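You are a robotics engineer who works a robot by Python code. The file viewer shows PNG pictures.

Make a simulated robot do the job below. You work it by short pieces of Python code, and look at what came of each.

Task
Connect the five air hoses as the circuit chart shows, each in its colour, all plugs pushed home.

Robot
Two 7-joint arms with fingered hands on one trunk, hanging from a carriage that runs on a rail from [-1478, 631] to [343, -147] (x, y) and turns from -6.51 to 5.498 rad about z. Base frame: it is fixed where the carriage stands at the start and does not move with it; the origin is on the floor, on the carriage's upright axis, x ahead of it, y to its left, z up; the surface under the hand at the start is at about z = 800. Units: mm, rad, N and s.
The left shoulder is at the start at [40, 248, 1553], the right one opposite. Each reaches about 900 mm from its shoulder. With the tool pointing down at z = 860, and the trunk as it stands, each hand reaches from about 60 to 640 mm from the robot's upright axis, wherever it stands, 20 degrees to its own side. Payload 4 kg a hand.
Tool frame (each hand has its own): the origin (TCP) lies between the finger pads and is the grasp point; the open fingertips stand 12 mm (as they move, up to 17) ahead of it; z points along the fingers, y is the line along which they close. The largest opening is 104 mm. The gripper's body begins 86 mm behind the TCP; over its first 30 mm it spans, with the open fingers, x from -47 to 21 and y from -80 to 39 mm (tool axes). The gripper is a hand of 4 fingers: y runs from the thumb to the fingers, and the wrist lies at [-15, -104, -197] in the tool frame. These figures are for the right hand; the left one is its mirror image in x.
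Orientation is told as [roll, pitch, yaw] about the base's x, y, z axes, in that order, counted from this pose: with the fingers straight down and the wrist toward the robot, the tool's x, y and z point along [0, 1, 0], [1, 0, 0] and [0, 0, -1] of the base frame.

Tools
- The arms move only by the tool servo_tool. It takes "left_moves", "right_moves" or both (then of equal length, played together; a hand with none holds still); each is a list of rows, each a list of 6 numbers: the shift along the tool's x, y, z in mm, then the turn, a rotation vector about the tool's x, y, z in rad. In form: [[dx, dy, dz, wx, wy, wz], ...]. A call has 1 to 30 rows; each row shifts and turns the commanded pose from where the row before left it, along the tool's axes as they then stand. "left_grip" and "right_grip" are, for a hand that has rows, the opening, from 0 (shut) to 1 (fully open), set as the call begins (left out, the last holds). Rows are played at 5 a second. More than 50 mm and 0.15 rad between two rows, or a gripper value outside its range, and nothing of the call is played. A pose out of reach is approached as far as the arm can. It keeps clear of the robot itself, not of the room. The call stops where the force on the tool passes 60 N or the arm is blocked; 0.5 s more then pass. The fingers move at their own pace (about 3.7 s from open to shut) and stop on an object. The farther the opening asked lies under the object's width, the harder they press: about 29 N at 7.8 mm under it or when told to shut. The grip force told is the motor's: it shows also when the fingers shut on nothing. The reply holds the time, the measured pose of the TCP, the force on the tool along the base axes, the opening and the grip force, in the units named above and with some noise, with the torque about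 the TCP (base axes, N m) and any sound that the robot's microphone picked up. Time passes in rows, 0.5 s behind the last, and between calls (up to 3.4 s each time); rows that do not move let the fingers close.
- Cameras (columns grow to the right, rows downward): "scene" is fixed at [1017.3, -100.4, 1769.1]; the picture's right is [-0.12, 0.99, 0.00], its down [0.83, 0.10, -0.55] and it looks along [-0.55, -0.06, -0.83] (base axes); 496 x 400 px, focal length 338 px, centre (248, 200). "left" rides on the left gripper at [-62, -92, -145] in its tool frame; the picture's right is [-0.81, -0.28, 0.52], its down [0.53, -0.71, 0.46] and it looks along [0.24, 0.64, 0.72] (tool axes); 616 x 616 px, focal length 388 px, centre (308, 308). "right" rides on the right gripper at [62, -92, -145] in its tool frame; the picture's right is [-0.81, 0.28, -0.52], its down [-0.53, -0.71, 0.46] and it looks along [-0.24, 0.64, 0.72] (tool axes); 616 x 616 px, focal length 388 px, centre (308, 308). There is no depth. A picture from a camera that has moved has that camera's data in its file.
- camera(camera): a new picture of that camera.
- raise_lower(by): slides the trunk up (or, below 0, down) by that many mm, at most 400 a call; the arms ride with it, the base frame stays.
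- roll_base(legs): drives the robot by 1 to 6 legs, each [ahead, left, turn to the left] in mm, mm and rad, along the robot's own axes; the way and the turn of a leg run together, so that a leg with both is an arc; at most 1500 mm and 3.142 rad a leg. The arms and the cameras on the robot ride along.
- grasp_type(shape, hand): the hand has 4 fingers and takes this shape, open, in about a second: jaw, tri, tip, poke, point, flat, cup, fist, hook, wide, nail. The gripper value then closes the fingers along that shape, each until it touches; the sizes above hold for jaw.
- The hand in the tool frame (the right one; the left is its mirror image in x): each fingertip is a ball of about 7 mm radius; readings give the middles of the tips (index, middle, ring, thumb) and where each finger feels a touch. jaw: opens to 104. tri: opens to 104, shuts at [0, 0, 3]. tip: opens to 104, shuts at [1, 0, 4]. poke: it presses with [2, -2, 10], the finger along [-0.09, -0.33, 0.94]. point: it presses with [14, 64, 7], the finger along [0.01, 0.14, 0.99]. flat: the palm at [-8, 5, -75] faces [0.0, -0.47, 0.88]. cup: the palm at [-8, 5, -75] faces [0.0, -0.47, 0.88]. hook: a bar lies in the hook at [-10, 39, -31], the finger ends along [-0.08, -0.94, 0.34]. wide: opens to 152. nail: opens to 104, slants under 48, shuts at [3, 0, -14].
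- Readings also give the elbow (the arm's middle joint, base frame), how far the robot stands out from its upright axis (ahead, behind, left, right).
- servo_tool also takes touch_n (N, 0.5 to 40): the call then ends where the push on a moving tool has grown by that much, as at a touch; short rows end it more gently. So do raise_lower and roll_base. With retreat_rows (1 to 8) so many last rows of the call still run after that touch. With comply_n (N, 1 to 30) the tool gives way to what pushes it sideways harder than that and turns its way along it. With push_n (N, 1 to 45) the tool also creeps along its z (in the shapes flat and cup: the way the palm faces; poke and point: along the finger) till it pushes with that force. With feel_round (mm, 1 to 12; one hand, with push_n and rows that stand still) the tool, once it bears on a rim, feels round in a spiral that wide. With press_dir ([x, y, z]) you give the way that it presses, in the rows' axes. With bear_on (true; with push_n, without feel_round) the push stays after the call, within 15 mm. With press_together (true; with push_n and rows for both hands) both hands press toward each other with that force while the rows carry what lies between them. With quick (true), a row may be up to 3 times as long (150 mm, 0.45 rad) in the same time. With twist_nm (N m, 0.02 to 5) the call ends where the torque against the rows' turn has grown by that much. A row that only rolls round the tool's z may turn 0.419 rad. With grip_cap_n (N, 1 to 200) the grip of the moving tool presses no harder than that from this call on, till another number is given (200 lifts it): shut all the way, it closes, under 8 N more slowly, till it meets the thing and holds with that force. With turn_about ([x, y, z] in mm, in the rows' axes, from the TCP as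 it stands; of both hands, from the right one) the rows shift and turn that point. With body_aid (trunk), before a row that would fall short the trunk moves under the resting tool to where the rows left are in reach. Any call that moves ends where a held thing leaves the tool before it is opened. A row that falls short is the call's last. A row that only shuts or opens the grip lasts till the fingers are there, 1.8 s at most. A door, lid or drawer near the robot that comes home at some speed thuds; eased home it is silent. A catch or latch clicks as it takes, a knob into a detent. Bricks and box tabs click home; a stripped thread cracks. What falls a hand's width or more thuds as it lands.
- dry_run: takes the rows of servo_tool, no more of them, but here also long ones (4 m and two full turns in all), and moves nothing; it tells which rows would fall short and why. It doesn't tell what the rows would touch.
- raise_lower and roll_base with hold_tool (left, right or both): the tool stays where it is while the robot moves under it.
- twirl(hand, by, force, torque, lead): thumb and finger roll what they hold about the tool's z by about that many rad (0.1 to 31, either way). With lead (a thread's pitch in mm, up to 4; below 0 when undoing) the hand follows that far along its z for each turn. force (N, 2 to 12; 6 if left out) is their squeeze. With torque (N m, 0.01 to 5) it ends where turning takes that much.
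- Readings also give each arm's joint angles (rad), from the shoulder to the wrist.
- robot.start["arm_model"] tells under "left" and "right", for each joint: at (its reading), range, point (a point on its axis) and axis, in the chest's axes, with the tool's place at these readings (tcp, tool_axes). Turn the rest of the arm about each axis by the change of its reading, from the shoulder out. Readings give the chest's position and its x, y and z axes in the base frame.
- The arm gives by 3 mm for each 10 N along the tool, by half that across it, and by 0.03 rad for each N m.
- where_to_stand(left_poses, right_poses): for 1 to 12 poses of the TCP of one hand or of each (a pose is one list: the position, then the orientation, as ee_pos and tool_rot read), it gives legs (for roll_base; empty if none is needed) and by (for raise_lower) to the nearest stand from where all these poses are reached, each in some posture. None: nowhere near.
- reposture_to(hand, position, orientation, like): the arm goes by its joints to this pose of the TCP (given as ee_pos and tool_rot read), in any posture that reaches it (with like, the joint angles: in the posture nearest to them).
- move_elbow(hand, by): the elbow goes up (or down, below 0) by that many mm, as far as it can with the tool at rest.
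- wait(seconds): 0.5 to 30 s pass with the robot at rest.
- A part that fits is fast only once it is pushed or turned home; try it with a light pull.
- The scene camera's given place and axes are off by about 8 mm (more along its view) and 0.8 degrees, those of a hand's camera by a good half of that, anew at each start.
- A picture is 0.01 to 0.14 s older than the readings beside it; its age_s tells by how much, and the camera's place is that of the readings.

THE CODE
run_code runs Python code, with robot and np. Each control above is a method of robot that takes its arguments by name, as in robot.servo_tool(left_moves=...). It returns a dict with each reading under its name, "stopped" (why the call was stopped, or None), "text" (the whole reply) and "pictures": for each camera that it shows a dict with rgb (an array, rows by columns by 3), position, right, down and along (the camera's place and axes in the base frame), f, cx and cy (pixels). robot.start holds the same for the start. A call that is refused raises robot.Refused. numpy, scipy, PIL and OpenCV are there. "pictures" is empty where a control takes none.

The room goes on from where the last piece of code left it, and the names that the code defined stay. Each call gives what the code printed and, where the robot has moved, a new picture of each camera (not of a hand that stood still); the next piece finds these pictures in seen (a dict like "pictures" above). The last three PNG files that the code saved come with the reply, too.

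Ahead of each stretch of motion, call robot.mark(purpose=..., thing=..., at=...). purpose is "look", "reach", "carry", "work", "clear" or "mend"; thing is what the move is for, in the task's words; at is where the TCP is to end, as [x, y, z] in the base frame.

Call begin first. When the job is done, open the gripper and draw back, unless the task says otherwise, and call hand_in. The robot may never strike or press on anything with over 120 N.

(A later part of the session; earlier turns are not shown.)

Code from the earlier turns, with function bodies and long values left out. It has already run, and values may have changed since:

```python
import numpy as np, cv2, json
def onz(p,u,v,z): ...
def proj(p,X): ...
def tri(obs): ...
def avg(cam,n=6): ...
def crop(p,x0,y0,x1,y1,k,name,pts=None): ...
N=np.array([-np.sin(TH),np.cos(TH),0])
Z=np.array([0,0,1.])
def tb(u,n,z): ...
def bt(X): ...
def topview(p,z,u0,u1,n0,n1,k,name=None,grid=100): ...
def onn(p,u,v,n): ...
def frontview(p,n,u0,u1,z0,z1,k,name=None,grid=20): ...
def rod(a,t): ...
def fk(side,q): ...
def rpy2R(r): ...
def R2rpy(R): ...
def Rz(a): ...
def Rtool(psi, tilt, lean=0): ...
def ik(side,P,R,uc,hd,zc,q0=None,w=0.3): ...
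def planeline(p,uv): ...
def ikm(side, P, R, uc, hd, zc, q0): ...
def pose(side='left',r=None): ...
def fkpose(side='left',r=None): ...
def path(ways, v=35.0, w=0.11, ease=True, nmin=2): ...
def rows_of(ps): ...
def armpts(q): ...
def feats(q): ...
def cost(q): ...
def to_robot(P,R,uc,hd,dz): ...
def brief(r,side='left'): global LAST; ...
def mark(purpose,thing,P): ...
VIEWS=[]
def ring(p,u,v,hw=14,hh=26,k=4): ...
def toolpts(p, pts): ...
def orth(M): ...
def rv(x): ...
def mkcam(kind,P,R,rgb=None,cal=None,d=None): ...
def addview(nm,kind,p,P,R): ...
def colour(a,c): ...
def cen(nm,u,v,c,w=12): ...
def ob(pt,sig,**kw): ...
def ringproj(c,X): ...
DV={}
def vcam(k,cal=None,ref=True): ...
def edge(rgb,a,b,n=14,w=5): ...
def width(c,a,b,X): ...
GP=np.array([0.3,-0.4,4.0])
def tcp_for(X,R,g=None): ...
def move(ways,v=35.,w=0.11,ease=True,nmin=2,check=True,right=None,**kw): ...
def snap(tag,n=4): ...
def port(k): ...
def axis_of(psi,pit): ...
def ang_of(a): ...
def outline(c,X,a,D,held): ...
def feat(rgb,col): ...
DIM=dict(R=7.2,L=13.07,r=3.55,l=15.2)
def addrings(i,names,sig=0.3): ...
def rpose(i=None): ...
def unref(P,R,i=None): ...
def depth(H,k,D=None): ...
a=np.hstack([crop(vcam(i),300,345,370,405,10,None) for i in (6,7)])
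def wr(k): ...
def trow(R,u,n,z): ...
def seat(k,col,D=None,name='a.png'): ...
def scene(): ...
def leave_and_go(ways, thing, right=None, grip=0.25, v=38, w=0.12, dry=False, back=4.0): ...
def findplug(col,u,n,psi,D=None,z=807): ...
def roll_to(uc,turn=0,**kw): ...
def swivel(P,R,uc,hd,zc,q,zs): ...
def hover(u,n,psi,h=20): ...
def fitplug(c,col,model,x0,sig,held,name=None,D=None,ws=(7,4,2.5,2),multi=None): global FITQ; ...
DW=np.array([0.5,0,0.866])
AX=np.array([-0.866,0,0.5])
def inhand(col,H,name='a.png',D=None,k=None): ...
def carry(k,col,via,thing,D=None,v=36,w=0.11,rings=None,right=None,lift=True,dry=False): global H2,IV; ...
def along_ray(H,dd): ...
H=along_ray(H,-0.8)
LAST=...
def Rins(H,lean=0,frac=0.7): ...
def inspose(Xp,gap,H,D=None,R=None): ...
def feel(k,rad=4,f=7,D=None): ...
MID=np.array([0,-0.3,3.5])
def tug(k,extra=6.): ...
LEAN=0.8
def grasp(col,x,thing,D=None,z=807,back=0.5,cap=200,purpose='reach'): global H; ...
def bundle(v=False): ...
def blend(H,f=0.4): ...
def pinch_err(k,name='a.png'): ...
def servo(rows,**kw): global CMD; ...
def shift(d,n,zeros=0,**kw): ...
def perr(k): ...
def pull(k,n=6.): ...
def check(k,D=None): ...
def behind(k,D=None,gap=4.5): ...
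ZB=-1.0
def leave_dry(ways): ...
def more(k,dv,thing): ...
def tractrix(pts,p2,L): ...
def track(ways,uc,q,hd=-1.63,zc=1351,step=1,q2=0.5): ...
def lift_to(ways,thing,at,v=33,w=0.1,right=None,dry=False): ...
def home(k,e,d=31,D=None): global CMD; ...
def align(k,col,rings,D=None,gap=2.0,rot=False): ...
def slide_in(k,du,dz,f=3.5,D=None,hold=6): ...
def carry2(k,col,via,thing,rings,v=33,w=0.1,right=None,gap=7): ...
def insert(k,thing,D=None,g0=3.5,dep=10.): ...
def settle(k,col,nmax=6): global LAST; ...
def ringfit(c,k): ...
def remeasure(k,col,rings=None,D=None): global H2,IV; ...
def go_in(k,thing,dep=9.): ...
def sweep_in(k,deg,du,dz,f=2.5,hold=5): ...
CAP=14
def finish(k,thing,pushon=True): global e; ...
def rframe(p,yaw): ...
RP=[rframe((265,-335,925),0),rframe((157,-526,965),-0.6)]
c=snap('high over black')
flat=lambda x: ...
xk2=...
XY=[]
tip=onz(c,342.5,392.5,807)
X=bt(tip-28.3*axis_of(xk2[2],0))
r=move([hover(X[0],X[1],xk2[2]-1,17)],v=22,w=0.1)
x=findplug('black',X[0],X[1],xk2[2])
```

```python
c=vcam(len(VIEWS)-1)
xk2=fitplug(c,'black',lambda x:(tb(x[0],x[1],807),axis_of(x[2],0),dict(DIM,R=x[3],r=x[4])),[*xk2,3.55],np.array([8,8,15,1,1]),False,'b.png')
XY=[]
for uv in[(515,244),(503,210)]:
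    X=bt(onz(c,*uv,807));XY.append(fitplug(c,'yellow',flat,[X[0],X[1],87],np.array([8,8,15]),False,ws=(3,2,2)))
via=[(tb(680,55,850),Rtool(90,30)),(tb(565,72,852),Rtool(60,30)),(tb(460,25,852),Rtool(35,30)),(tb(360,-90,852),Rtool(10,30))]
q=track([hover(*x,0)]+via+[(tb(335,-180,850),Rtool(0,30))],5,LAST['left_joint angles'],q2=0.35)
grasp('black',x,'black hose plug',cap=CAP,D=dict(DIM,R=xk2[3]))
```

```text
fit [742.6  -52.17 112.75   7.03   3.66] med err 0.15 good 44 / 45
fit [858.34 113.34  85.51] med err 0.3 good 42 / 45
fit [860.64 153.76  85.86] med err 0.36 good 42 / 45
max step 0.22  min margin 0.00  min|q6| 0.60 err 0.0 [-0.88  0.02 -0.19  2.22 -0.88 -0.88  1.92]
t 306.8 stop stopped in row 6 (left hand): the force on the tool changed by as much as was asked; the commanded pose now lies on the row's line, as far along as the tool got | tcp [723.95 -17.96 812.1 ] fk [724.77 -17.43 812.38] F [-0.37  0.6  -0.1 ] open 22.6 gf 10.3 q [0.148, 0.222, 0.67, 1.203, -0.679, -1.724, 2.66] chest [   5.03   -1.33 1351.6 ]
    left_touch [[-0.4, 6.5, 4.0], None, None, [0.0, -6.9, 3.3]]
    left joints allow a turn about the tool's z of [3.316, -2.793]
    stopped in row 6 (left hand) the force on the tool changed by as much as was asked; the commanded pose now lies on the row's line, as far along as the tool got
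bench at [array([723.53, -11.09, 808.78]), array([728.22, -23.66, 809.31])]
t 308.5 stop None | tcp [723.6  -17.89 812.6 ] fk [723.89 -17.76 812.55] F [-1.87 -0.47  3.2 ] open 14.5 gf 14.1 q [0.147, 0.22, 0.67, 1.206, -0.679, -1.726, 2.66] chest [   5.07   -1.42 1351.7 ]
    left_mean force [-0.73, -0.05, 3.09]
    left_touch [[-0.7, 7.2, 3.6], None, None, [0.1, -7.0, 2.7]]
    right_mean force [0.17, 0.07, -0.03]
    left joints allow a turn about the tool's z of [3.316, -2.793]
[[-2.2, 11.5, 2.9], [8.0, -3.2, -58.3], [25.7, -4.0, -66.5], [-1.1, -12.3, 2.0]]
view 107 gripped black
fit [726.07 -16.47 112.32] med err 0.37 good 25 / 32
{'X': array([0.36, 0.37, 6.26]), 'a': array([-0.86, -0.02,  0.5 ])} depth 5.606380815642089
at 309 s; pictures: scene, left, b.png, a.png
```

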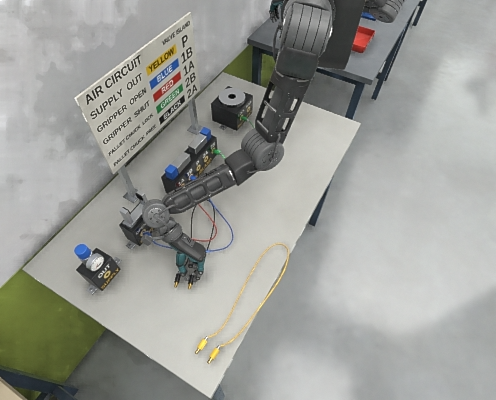

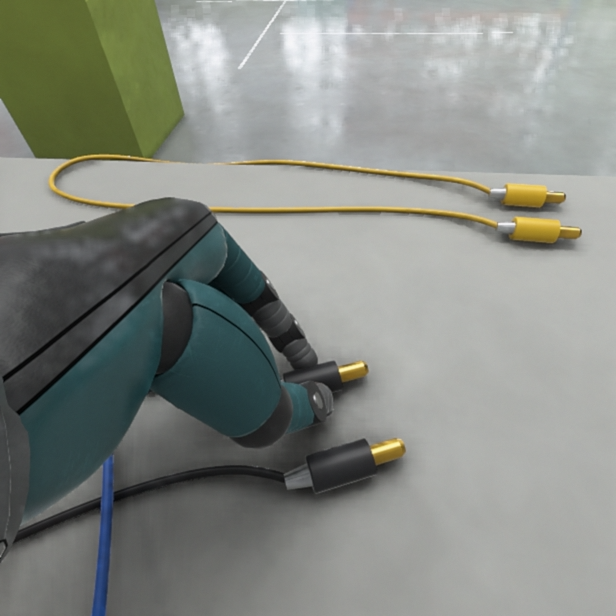

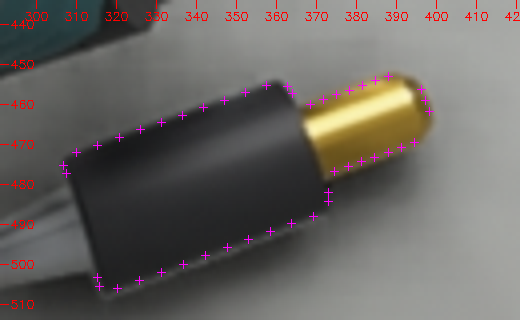

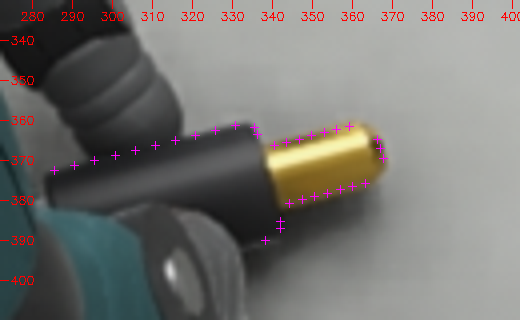

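```python
via=[(tb(680,50,850),Rtool(92,30)),(tb(570,62,850),Rtool(68,30)),(tb(465,-5,850),Rtool(45,30)),(tb(365,-112,852),Rtool(15,30))]
q=track([pose()]+via+[(tb(335,-180,850),Rtool(0,30))],5,LAST['left_joint angles'],q2=0.35)
def carry2(k,col,via,thing,v=30,w=0.1,right=None,gap=6):
    P,R=pose();Pi,Ri=inspose(port(k)+Z*0.6,gap,dict(X=H['X']+DW*0.5,a=np.array([-.88,-0.04,.474])))
    r=lift_to([(P+Z*26,R)]+[(a,Ri if b is None else b) for a,b in via]+[(Pi+N*25+Z*2,Ri),(Pi,Ri)],thing,Pi,v=v,w=w,right=right)
    if r['stopped']: raise RuntimeError(r['stopped'])
    settle(k,col);remeasure(k,col)
carry2('A2','black',via,'black hose plug to valve port 2A')
cs=scene();topview(cs,805,0,950,-260,220,1.4,'c.png',50)
```

```text
max step 0.17  min margin 0.12  min|q6| 1.13 err 0.0 [-0.78  0.36 -0.35  2.22 -0.83 -1.13  2.18]
26 rows every row is in reach

t 314.2 stop None | tcp [ 333.63 -181.53  851.5 ] fk [ 334.88 -182.64  850.22] F [-0.51 -1.09  0.2 ] open 10.9 gf 6.4 q [-0.757, 0.34, -0.365, 2.211, -0.817, -1.166, 2.168] chest [   4.9    -1.28 1352.1 ]
    left_touch [[1.2, 5.9, 5.1], None, None, [-0.3, -7.1, 3.9]]
    left joints allow a turn about the tool's z of [2.618, -1.047]
[ 278.93  259.64 1106.4 ]
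view 108 w
314.7 [-23.64  -1.03  21.08] 6.2 [-0.2, -12.2, 2.8]
view 109 w
315.2 [-23.71  -1.17  20.86] 6.4 [-0.2, -12.2, 2.8]
view 110 pre A2
ring offset [0.   0.25] pose fix [ 0.09 -0.03  0.08]
fit [-0.14  1.24  1.32 -1.97 -0.2 ] med err 0.04 good 32 / 32
plug psi,pitch [-0.   0.5] tip [ 333.86 -212.4   845.17]
port [ 335.19 -219.64  843.87] tip-port [-1.33  7.24  1.3 ]
{'X': array([ 1.1 , -0.2 ,  7.27]), 'a': array([-0.88, -0.03,  0.48])}
at 315 s; pictures: scene, left, a.png, c.png
```

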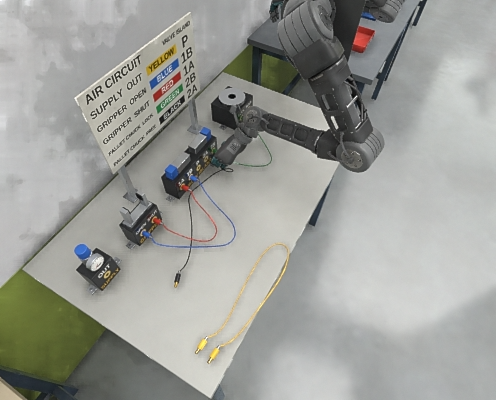

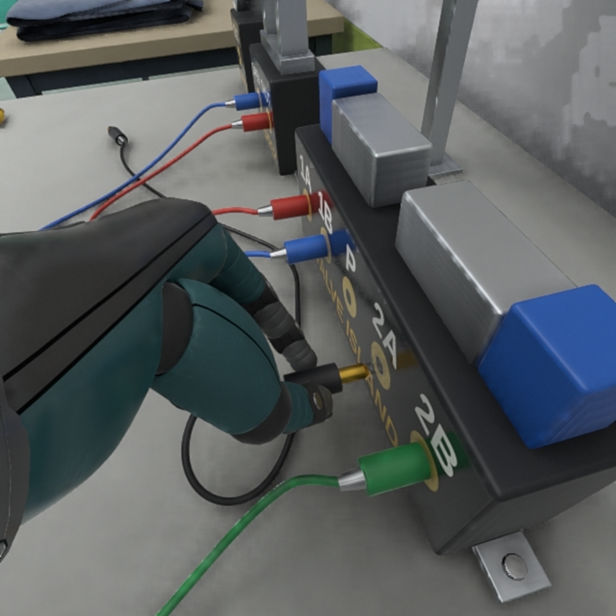

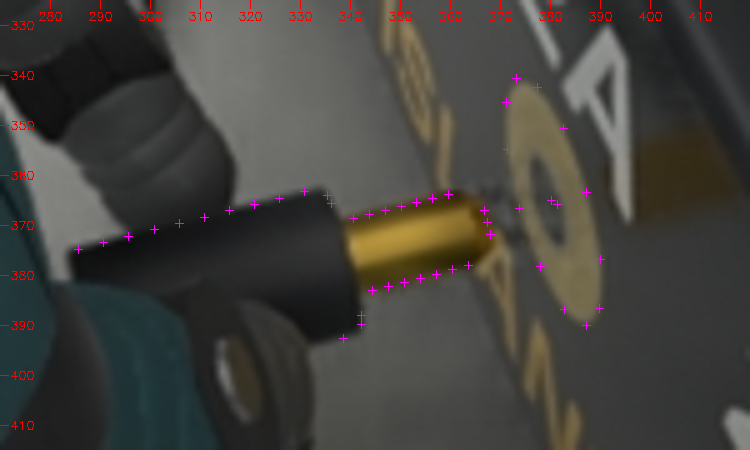

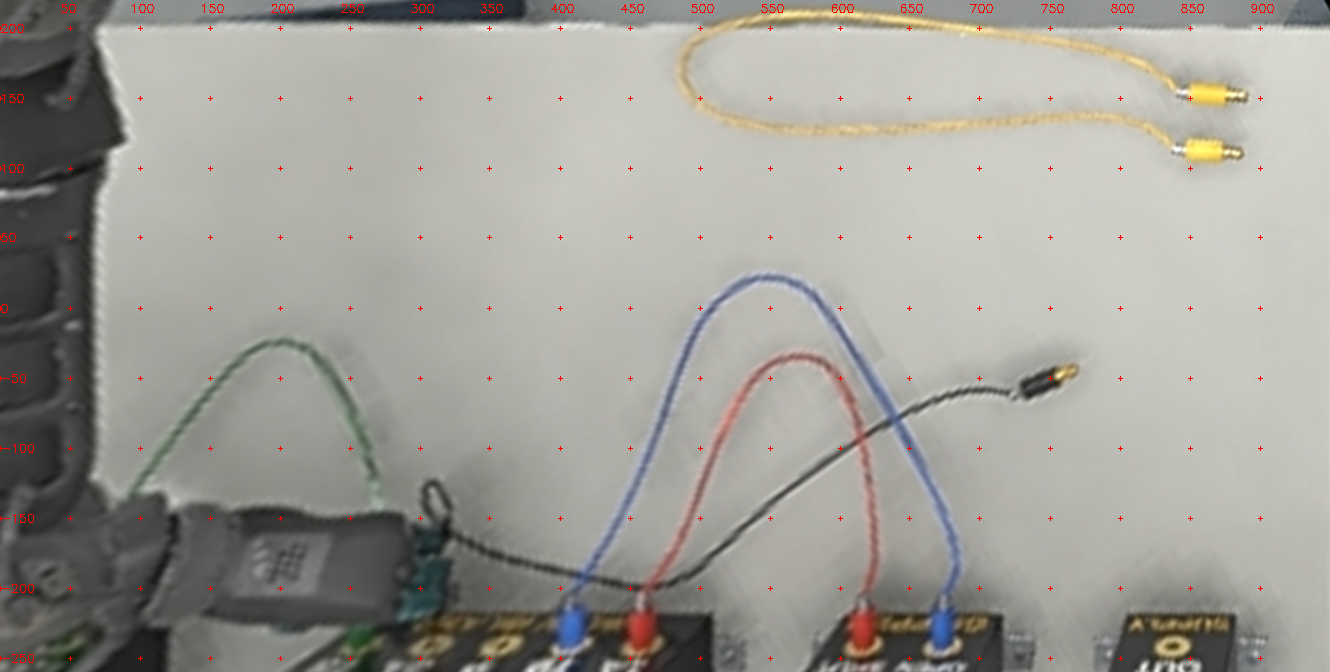

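```python
d=go_in('A2','black hose plug into valve port 2A',dep=10)
if d[1]<-5: finish('A2','black hose plug home in valve port 2A',pushon=d[1]>-9.5)
```

```text
t 317.1 stop stopped in row 7 (left hand): the force on the tool changed by as much as was asked; the commanded pose now lies on the row's line, as far along as the tool got | tcp [ 335.78 -194.97  853.  ] fk [ 336.42 -196.25  852.46] F [0.99 0.75 1.1 ] open 9.5 gf 5.3 q [-0.719, 0.323, -0.367, 2.201, -0.803, -1.176, 2.138] chest [   5.07   -1.42 1352.1 ]
    left joints allow a turn about the tool's z of [2.618, -1.047]
    stopped in row 7 (left hand) the force on the tool changed by as much as was asked; the commanded pose now lies on the row's line, as far along as the tool got
depth [ 0.51 -6.22  2.6 ]
view 111 in A2
t 318.9 stop stopped in row 5 (left hand): the held thing left the tool; the commanded pose is now the measured one | tcp [ 335.51 -204.77  851.5 ] fk [ 336.95 -207.3   851.54] F [-0.34  0.29 -0.7 ] open 1.7 gf 0.1 q [-0.684, 0.305, -0.37, 2.183, -0.794, -1.185, 2.117] chest [   4.97   -1.46 1352.1 ]
    left joints allow a turn about the tool's z of [2.618, -0.873]
    stopped in row 5 (left hand) the held thing left the tool; the commanded pose is now the measured one
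depth [  0.23 -16.02   1.1 ]
t 322.0 stop None | tcp [ 337.77 -182.81  846.4 ] fk [ 337.34 -182.9   845.11] F [0.88 0.48 0.7 ] open 21.1 gf 0.0 q [-0.768, 0.349, -0.354, 2.192, -0.833, -1.112, 2.182] chest [   5.03   -1.33 1352.1 ]
    left joints allow a turn about the tool's z of [2.618, -1.047]
view 112 behind A2
pinch - port [ 2.38 35.05 -0.42]
t 325.3 stop None | tcp [ 333.29 -210.28  846.4 ] fk [ 333.13 -208.32  845.24] F [ 0.12 -1.04 -0.2 ] open 0.0 gf 2.9 q [-0.681, 0.314, -0.38, 2.157, -0.813, -1.147, 2.135] chest [   4.5    0.4 1352.5]
    left_mean force [0.24, 0.32, 0.02]
    right_mean force [-0.37, 0.33, 0.12]
    left joints allow a turn about the tool's z of [2.618, -1.047]
F [0.1  0.39 0.02] M at hole (Nmm) [-31.  20. -32.] tips [-1.6, 3.3, 4.7] [-0.6, -7.5, 1.8]
view 113 home A2
at 325 s; pictures: scene, left, c.png, a.png, b.png
```

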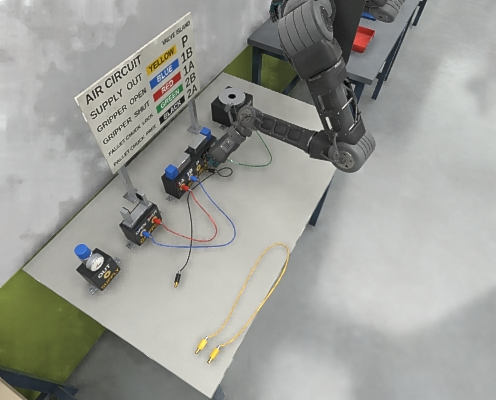

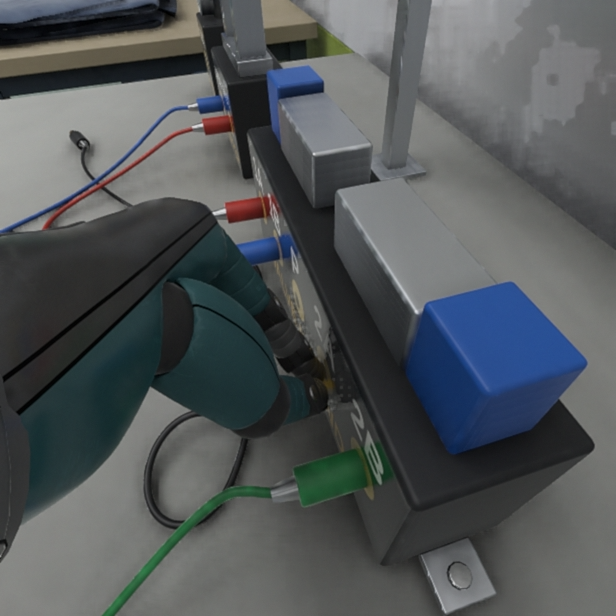

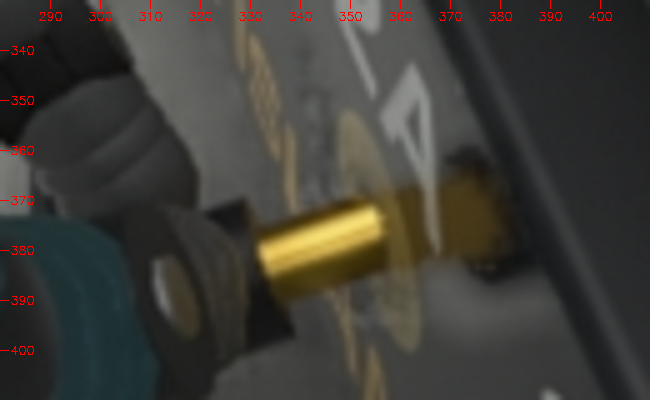

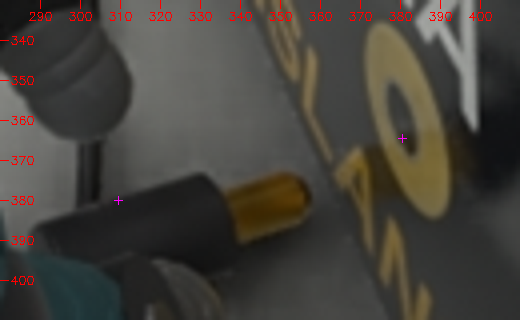

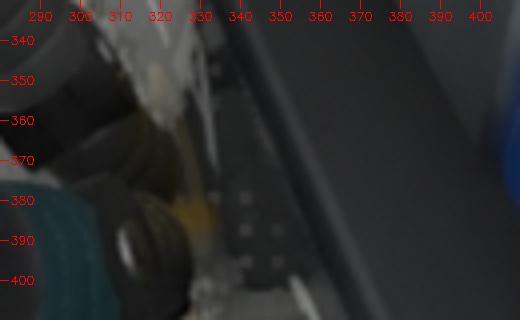

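```python
import inspect
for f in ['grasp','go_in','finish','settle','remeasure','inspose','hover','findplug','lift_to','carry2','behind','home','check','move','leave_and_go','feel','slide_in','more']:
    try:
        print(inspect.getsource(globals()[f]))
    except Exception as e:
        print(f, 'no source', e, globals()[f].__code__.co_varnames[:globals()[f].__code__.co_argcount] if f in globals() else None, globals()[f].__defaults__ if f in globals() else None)
P,R=pose(); print(bt(P))
c=snap('blk')
print(type(c))
```

```text
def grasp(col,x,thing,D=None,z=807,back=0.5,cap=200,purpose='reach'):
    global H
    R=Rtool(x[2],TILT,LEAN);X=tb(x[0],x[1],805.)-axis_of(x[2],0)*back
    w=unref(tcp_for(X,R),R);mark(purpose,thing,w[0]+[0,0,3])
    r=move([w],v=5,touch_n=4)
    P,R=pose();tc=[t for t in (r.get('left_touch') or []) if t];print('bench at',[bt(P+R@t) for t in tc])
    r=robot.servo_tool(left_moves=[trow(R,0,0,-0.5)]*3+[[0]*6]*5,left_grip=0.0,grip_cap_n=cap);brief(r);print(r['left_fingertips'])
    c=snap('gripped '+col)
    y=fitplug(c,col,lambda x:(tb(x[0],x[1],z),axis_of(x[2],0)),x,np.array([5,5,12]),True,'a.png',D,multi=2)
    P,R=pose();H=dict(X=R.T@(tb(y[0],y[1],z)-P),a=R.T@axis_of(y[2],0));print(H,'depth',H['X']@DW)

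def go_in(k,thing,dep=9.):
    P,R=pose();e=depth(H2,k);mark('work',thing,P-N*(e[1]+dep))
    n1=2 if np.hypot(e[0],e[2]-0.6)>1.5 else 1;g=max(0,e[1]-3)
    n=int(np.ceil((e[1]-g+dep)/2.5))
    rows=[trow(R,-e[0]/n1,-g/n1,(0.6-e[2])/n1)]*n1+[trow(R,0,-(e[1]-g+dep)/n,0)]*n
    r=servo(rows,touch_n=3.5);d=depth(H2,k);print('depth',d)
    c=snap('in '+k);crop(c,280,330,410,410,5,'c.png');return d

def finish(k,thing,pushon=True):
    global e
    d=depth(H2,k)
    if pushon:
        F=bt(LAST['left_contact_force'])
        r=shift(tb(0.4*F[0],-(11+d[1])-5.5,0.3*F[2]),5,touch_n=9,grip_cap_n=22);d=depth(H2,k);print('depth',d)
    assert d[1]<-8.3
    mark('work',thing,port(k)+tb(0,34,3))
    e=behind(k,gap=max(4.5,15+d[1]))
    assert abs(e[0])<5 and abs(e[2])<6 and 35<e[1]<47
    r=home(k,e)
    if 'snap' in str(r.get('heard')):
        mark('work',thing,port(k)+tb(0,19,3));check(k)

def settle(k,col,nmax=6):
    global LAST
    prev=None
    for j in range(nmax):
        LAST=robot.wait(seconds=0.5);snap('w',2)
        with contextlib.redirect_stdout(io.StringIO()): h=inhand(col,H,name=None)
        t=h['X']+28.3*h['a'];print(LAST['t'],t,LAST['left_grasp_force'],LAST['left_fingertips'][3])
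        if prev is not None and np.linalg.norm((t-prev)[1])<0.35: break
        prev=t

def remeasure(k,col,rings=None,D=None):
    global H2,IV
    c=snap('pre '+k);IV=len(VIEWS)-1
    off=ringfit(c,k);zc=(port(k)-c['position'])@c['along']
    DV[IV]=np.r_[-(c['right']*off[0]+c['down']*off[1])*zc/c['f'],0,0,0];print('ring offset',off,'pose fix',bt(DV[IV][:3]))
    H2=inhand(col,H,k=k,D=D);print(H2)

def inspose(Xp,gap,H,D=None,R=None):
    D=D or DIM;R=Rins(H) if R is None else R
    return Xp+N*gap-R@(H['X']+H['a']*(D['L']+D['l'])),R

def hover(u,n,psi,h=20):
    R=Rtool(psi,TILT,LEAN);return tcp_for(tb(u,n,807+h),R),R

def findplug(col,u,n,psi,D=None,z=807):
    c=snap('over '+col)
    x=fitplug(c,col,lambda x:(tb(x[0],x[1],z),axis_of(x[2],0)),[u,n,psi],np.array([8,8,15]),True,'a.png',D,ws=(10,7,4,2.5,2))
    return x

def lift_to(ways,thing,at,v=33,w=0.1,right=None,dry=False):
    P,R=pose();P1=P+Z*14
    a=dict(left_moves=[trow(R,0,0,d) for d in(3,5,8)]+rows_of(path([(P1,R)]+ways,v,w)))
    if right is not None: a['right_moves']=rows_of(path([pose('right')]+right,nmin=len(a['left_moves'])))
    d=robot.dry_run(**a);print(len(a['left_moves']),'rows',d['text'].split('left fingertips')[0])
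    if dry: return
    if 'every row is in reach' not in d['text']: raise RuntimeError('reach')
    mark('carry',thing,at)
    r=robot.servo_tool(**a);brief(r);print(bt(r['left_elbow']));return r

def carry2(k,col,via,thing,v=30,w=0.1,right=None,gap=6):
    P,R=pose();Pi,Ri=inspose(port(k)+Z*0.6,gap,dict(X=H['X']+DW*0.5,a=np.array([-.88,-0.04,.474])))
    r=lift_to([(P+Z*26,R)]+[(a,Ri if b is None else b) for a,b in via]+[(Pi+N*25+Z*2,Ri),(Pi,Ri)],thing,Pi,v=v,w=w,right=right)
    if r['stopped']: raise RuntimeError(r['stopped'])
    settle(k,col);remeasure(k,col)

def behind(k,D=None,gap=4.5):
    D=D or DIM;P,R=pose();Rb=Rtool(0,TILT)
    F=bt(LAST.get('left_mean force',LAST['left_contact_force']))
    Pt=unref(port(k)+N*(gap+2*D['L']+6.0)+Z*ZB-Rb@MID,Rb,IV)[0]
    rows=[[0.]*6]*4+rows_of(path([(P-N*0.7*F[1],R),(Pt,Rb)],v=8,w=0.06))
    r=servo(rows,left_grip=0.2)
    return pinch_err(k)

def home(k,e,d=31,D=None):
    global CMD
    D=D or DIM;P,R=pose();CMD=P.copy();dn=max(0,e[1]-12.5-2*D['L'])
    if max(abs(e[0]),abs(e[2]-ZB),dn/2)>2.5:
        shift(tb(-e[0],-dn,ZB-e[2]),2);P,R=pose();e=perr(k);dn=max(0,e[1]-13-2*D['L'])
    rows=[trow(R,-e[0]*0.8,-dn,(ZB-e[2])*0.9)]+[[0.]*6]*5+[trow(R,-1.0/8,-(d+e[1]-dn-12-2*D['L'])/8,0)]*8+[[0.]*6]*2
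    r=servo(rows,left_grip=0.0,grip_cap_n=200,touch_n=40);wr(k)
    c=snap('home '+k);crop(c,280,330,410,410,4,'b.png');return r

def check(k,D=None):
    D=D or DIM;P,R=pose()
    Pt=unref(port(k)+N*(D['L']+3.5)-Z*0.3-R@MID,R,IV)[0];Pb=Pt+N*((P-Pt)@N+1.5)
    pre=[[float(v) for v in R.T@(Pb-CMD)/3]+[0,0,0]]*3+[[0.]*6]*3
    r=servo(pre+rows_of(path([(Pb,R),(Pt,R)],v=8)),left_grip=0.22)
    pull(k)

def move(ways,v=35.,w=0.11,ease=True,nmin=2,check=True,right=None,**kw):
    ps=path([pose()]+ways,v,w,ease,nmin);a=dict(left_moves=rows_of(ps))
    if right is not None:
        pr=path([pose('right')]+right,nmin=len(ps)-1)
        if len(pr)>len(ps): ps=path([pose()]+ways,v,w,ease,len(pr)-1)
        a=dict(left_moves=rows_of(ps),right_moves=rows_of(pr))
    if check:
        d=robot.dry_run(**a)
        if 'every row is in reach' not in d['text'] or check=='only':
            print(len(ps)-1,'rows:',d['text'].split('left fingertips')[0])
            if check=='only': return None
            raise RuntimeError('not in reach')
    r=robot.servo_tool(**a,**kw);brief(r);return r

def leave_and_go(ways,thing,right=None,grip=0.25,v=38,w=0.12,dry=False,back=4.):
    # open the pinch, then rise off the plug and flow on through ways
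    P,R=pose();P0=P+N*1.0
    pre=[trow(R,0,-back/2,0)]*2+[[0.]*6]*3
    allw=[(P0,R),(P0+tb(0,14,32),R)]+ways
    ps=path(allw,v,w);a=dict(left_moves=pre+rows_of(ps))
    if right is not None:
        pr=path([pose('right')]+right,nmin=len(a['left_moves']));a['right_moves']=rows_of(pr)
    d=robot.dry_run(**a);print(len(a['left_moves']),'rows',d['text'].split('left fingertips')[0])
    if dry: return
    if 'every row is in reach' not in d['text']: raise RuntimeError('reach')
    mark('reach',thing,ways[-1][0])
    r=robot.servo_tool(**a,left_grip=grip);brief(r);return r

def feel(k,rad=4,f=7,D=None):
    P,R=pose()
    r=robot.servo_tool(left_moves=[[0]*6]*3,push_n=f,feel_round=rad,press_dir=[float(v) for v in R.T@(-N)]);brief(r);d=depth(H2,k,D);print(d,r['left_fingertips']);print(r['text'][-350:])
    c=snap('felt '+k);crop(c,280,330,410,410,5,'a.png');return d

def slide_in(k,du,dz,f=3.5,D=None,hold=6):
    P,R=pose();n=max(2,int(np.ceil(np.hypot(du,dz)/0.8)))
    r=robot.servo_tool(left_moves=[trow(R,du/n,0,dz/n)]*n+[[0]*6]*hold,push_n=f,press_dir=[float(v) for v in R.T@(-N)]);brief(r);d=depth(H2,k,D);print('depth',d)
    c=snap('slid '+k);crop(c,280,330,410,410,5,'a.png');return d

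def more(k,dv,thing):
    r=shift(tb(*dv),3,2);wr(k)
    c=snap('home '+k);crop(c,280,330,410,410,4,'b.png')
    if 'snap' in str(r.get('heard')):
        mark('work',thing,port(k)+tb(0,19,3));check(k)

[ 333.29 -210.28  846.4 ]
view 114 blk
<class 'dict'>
at 325 s; pictures: none, as the robot has not moved
```

```python
print(MID,DW,ZB,CAP,DIM)
from PIL import Image
Image.fromarray(c['rgb']).save('full.png')
x=fitplug(c,'black',lambda x:(tb(x[0],x[1],807),axis_of(x[2],0)),[352,-190,3],np.array([10,10,20]),False,'a.png',multi=2,ws=(10,7,4,2.5,2))
print(x)
crop(c,240,310,440,450,4,'b.png')
```

```text
[ 0.  -0.3  3.5] [0.5  0.   0.87] -1.0 14 {'R': 7.2, 'L': 13.07, 'r': 3.55, 'l': 15.2}
fit [ 350.37 -188.21    9.76] med err 0.04 good 5 / 45
[ 350.37 -188.21    9.76]
at 325 s; pictures: full.png, a.png, b.png
```

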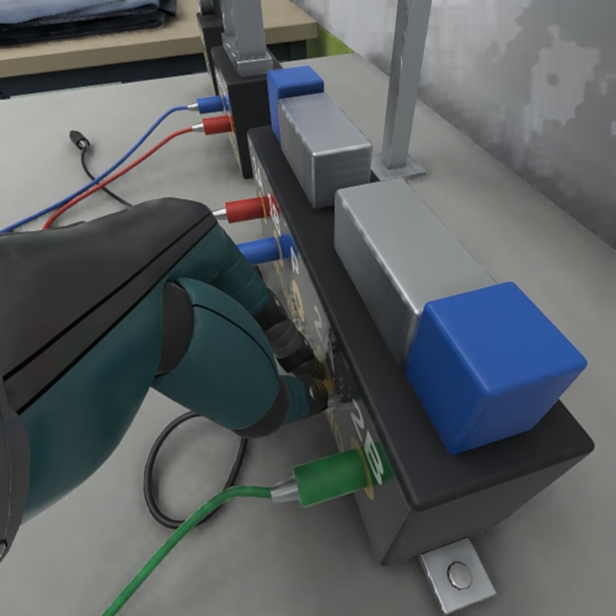

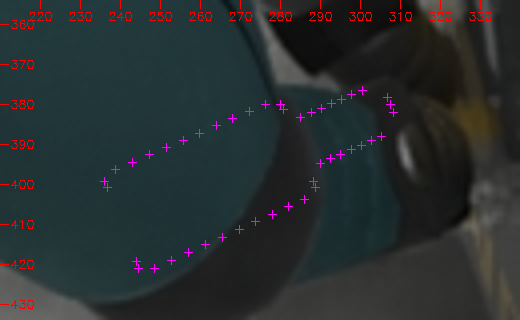

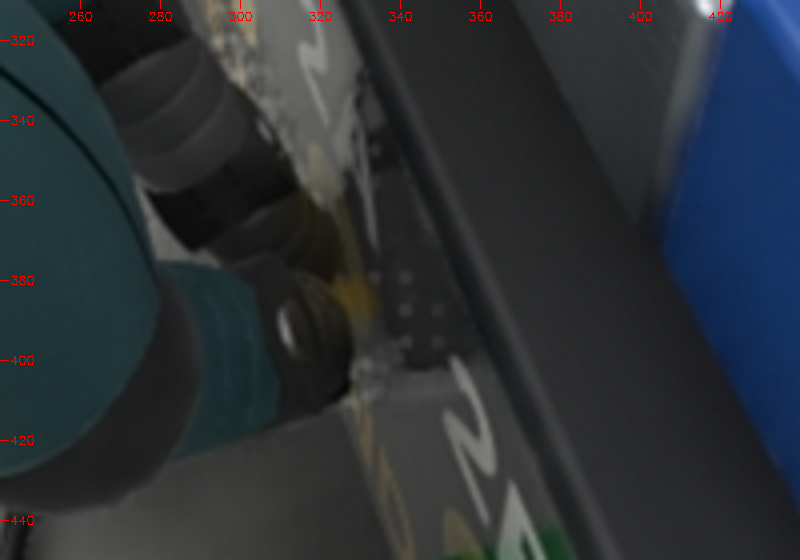

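```python
c=vcam(112)
Image.fromarray(c['rgb']).save('full.png')
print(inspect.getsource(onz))
a=bt(onz(c,[358,379],807)) if True else None
print(a, bt(onz(c,[315,389],807)))
```

```text
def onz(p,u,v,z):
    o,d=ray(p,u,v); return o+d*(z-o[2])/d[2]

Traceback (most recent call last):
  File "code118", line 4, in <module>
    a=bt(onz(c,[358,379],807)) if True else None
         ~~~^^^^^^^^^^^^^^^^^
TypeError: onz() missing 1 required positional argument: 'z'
at 325 s; pictures: full.png
```

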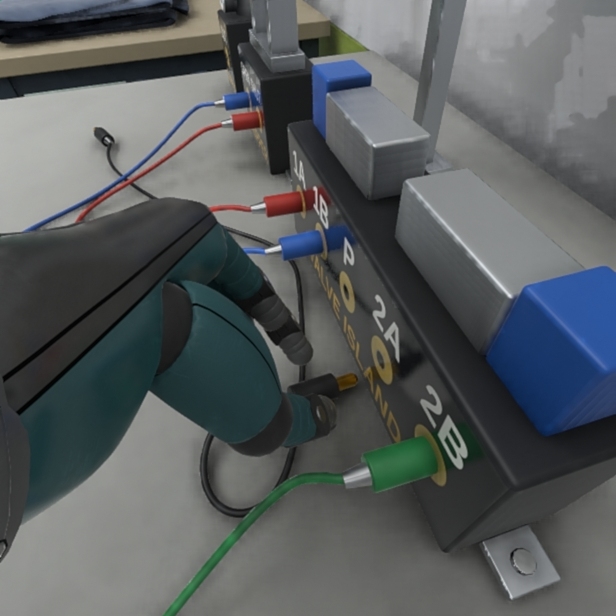

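```python
for z in (807,811):
    print(bt(onz(c,358,379,z)), bt(onz(c,315,389,z)))
print([bt(onz(c,*p,802)) for p in [(301,365),(300,330),(294,450),(285,480),(240,513),(207,470),(210,435),(298,280)]])
x0=bt(onz(c,315,389,807))
x=fitplug(c,'black',lambda x:(tb(x[0],x[1],807),axis_of(x[2],0)),[x0[0],x0[1],3],np.array([10,10,20]),True,'a.png',multi=2,ws=(7,4,2.5,2))
crop(c,260,340,390,430,6,'b.png')
```

```text
[ 351.54 -216.61  807.  ] [ 352.8 -191.   807. ]
[ 349.31 -215.5   811.  ] [ 350.55 -190.41  811.  ]
[array([ 374.16, -188.42,  802.  ]), array([ 400.85, -195.21,  802.  ]), array([ 324.39, -170.68,  802.  ]), array([ 311.12, -162.5 ,  802.  ]), array([ 302.79, -138.4 ,  802.  ]), array([ 327.57, -125.56,  802.  ]), array([ 345.84, -129.22,  802.  ]), array([ 447.18, -206.54,  802.  ])]
fit [ 351.09 -188.78    3.29] med err 0.51 good 25 / 32
at 325 s; pictures: a.png, b.png
```

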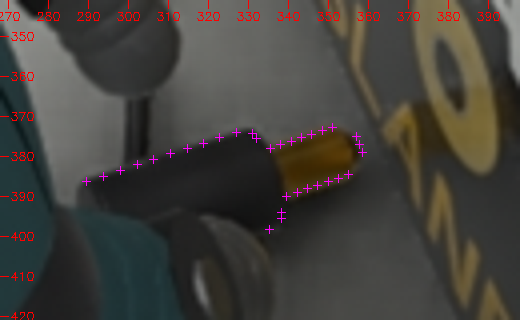

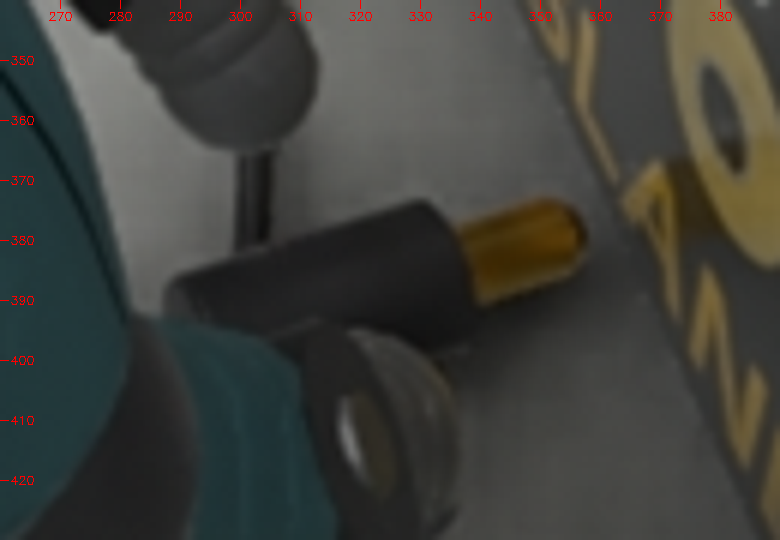

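```python
x=np.array([351.,-191.,3.])
w=hover(*x,17);mark('mend','black hose plug',w[0])
P,R=pose()
r=move([(P+tb(3,11,-2),R),w],v=6,left_grip=0.22,nmin=8)
c=snap('over black')
y=fitplug(c,'black',lambda x:(tb(x[0],x[1],807+13*abs(np.sin(np.radians(x[3])))),axis_of(x[2],x[3])),[351,-189,3,5],np.array([8,8,15,10]),True,'a.png',ws=(10,7,4,2.5,2))
crop(c,260,320,420,440,5,'b.png')
```

```text
t 327.4 stop None | tcp [ 350.42 -186.22  826.5 ] fk [ 351.29 -186.04  825.56] F [-0.01 -0.22 -0.9 ] open 24.4 gf 0.0 q [-0.728, 0.332, -0.323, 2.124, -0.792, -1.089, 2.203] chest [   4.41    0.36 1352.5 ]
    left joints allow a turn about the tool's z of [2.618, -1.222]
view 115 over black
fit [ 346.79 -186.68    8.44   -8.46] med err 0.35 good 26 / 32
at 327 s; pictures: scene, left, a.png, b.png
```

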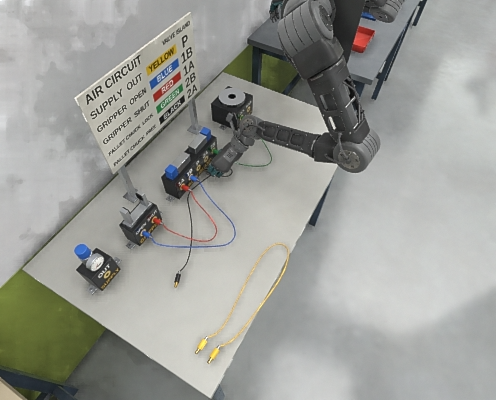

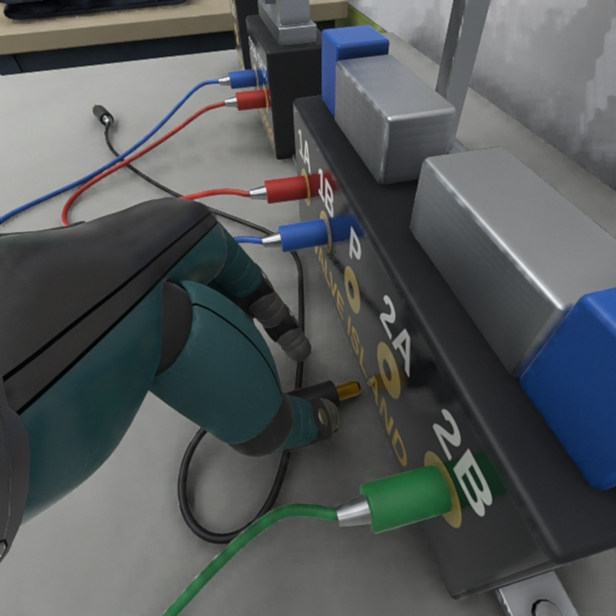

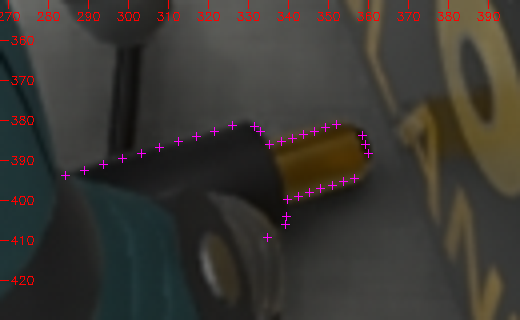

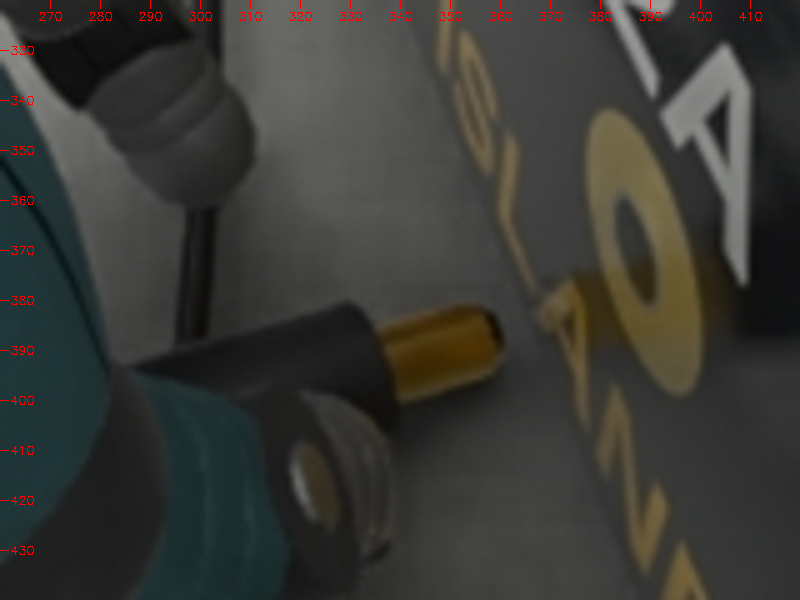

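```python
hs=np.array([bt(onz(c,*p,801.6)) for p in [(301.5,325),(298.3,365),(296,386),(286,455),(275,495)]]);print(hs)
for pit in (-8,-10,-12):
    y=fitplug(c,'black',lambda x:(tb(x[0],x[1],806.9+13*abs(np.sin(np.radians(pit)))),axis_of(x[2],pit)),[347,-187,9],np.array([8,8,15]),True,None,ws=(4,2.5,2))
    y2=fitplug(vcam(112),'black',lambda x:(tb(x[0],x[1],806.9+13*abs(np.sin(np.radians(pit)))),axis_of(x[2],pit)),[347,-187,9],np.array([8,8,15]),True,None,ws=(7,4,2.5,2))
print(GP,AX,LAST['left_fingertips'],len(VIEWS),DV.get(115),DV.get(112))
```

```text
[[ 400.69 -195.14  801.6 ]
 [ 373.74 -186.9   801.6 ]
 [ 361.31 -182.76  801.6 ]
 [ 326.92 -170.09  801.6 ]
 [ 310.96 -161.78  801.6 ]]
fit [ 346.89 -186.73    8.27] med err 0.38 good 29 / 32
fit [ 350.08 -188.98    7.87] med err 0.39 good 31 / 32
fit [ 346.7  -186.85    9.12] med err 0.38 good 30 / 32
fit [ 349.82 -189.13    9.06] med err 0.41 good 31 / 32
fit [ 346.46 -186.94   10.19] med err 0.43 good 27 / 32
fit [ 349.54 -189.28   10.26] med err 0.44 good 25 / 32
[ 0.3 -0.4  4. ] [-0.87  0.    0.5 ] [[0.1, 19.9, 4.4], [9.1, -3.3, -47.3], [24.4, -6.3, -56.5], [-0.7, -20.2, 3.0]] 116 None None
at 327 s; pictures: none, as the robot has not moved
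```

```python
CAP=18
x=np.array([347.2,-187.3,9.]);pit=-10
R=Rtool(8,21,LEAN);X=tb(x[0],x[1],805.5)+axis_of(x[2],0)*3.5
w=unref(tcp_for(X,R),R);mark('mend','black hose plug',w[0]+[0,0,3])
P0,R0=pose()
r=move([(w[0]+Z*8,w[1]),w],v=5,w=0.06,touch_n=4)
P,R=pose();tc=[t for t in (r.get('left_touch') or []) if t];print('bench at',[bt(P+R@t) for t in tc]);print([bt(P+R@t) for t in r['left_fingertips']])
c=snap('down black');crop(c,260,320,420,440,5,'b.png')
y=fitplug(c,'black',lambda x:(tb(x[0],x[1],809.2),axis_of(x[2],pit)),x,np.array([5,5,12]),True,'a.png',multi=2)
```

```text
t 329.5 stop stopped in row 7 (left hand): the force on the tool changed by as much as was asked; the commanded pose now lies on the row's line, as far along as the tool got | tcp [ 350.7  -191.21  816.5 ] fk [ 350.59 -191.71  814.54] F [0.26 0.66 2.8 ] open 20.9 gf 0.1 q [-0.614, 0.243, -0.342, 2.079, -0.733, -1.299, 2.056] chest [   4.77    0.3  1352.2 ]
    left joints allow a turn about the tool's z of [2.443, -0.873]
    stopped in row 7 (left hand) the force on the tool changed by as much as was asked; the commanded pose now lies on the row's line, as far along as the tool got
bench at []
[array([ 369.08, -190.01,  813.17]), array([ 344.41, -166.49,  857.49]), array([ 339.09, -149.48,  860.67]), array([ 331.63, -194.42,  813.71])]
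view 116 down black
fit [ 350.71 -186.05   11.25] med err 0.58 good 22 / 32
at 330 s; pictures: scene, left, b.png, a.png
```

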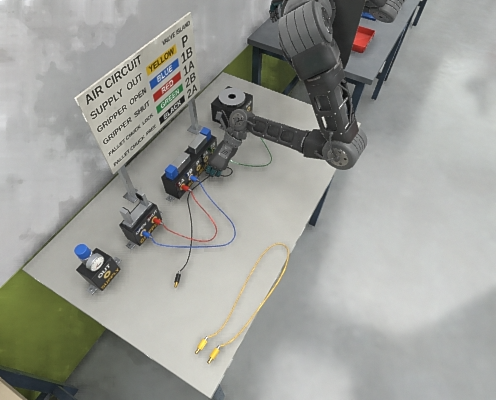

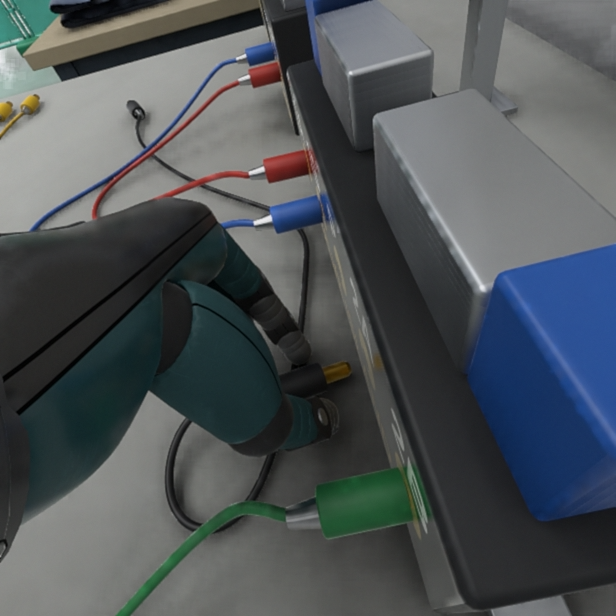

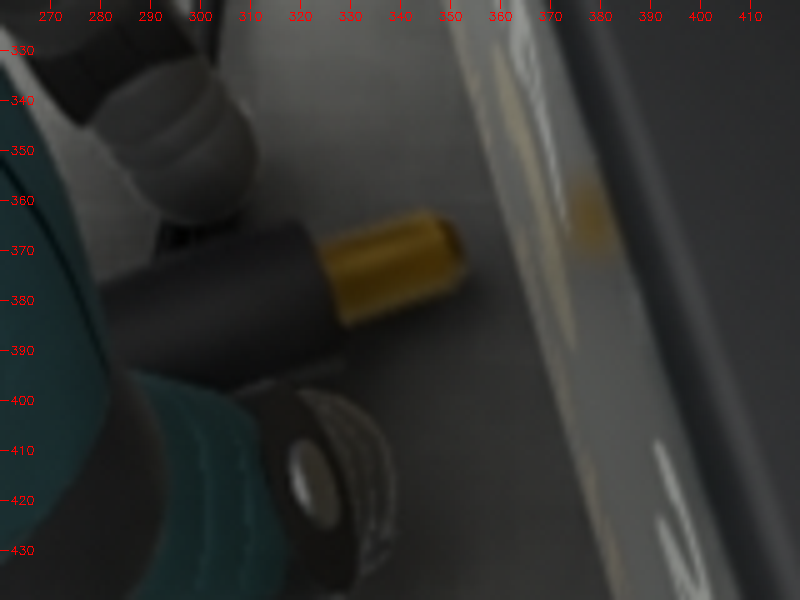

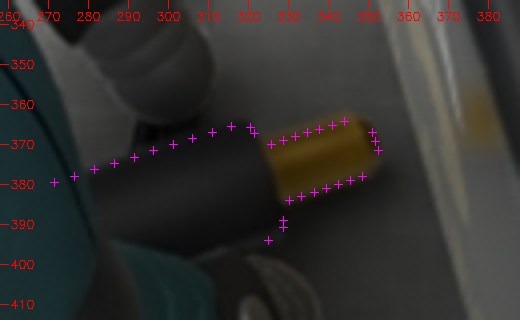

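```python
P,R=pose();mark('mend','black hose plug',P+tb(0,3,-4))
rows=[trow(R,0,-2,0)]*3+[[0]*6]*4+[trow(R,-0.2,2,0)]*5+[[0]*6]*2
r=robot.servo_tool(left_moves=rows,push_n=3,press_dir=[float(v) for v in R.T@(-Z)]);brief(r)
P,R=pose();tc=[t for t in (r.get('left_touch') or []) if t];print('bench at',[bt(P+R@t) for t in tc]);print([bt(P+R@t) for t in r['left_fingertips']])
c=snap('down black');crop(c,260,320,420,440,5,'b.png')
y=fitplug(c,'black',lambda x:(tb(x[0],x[1],808.8),axis_of(x[2],-8)),[350,-186,10],np.array([5,5,12]),True,'a.png',multi=2)
```

```text
t 332.7 stop None | tcp [ 348.11 -188.18  814.1 ] fk [ 349.   -188.07  814.05] F [-0.67 -1.48  3.1 ] open 23.3 gf 0.0 q [-0.628, 0.243, -0.34, 2.084, -0.738, -1.29, 2.061] chest [   4.58    0.22 1352.2 ]
    left_mean force [-0.32, -0.81, 2.2]
    right_mean force [0.24, -0.26, 0.04]
    left joints allow a turn about the tool's z of [2.443, -0.873]
bench at []
[array([ 366.48, -187.06,  810.74]), array([ 341.95, -163.27,  855.  ]), array([ 336.68, -146.23,  858.11]), array([ 329.02, -191.35,  811.35])]
view 117 down black
fit [ 349.65 -187.03   19.69] med err 0.5 good 26 / 32
at 333 s; pictures: scene, left, b.png, a.png
```

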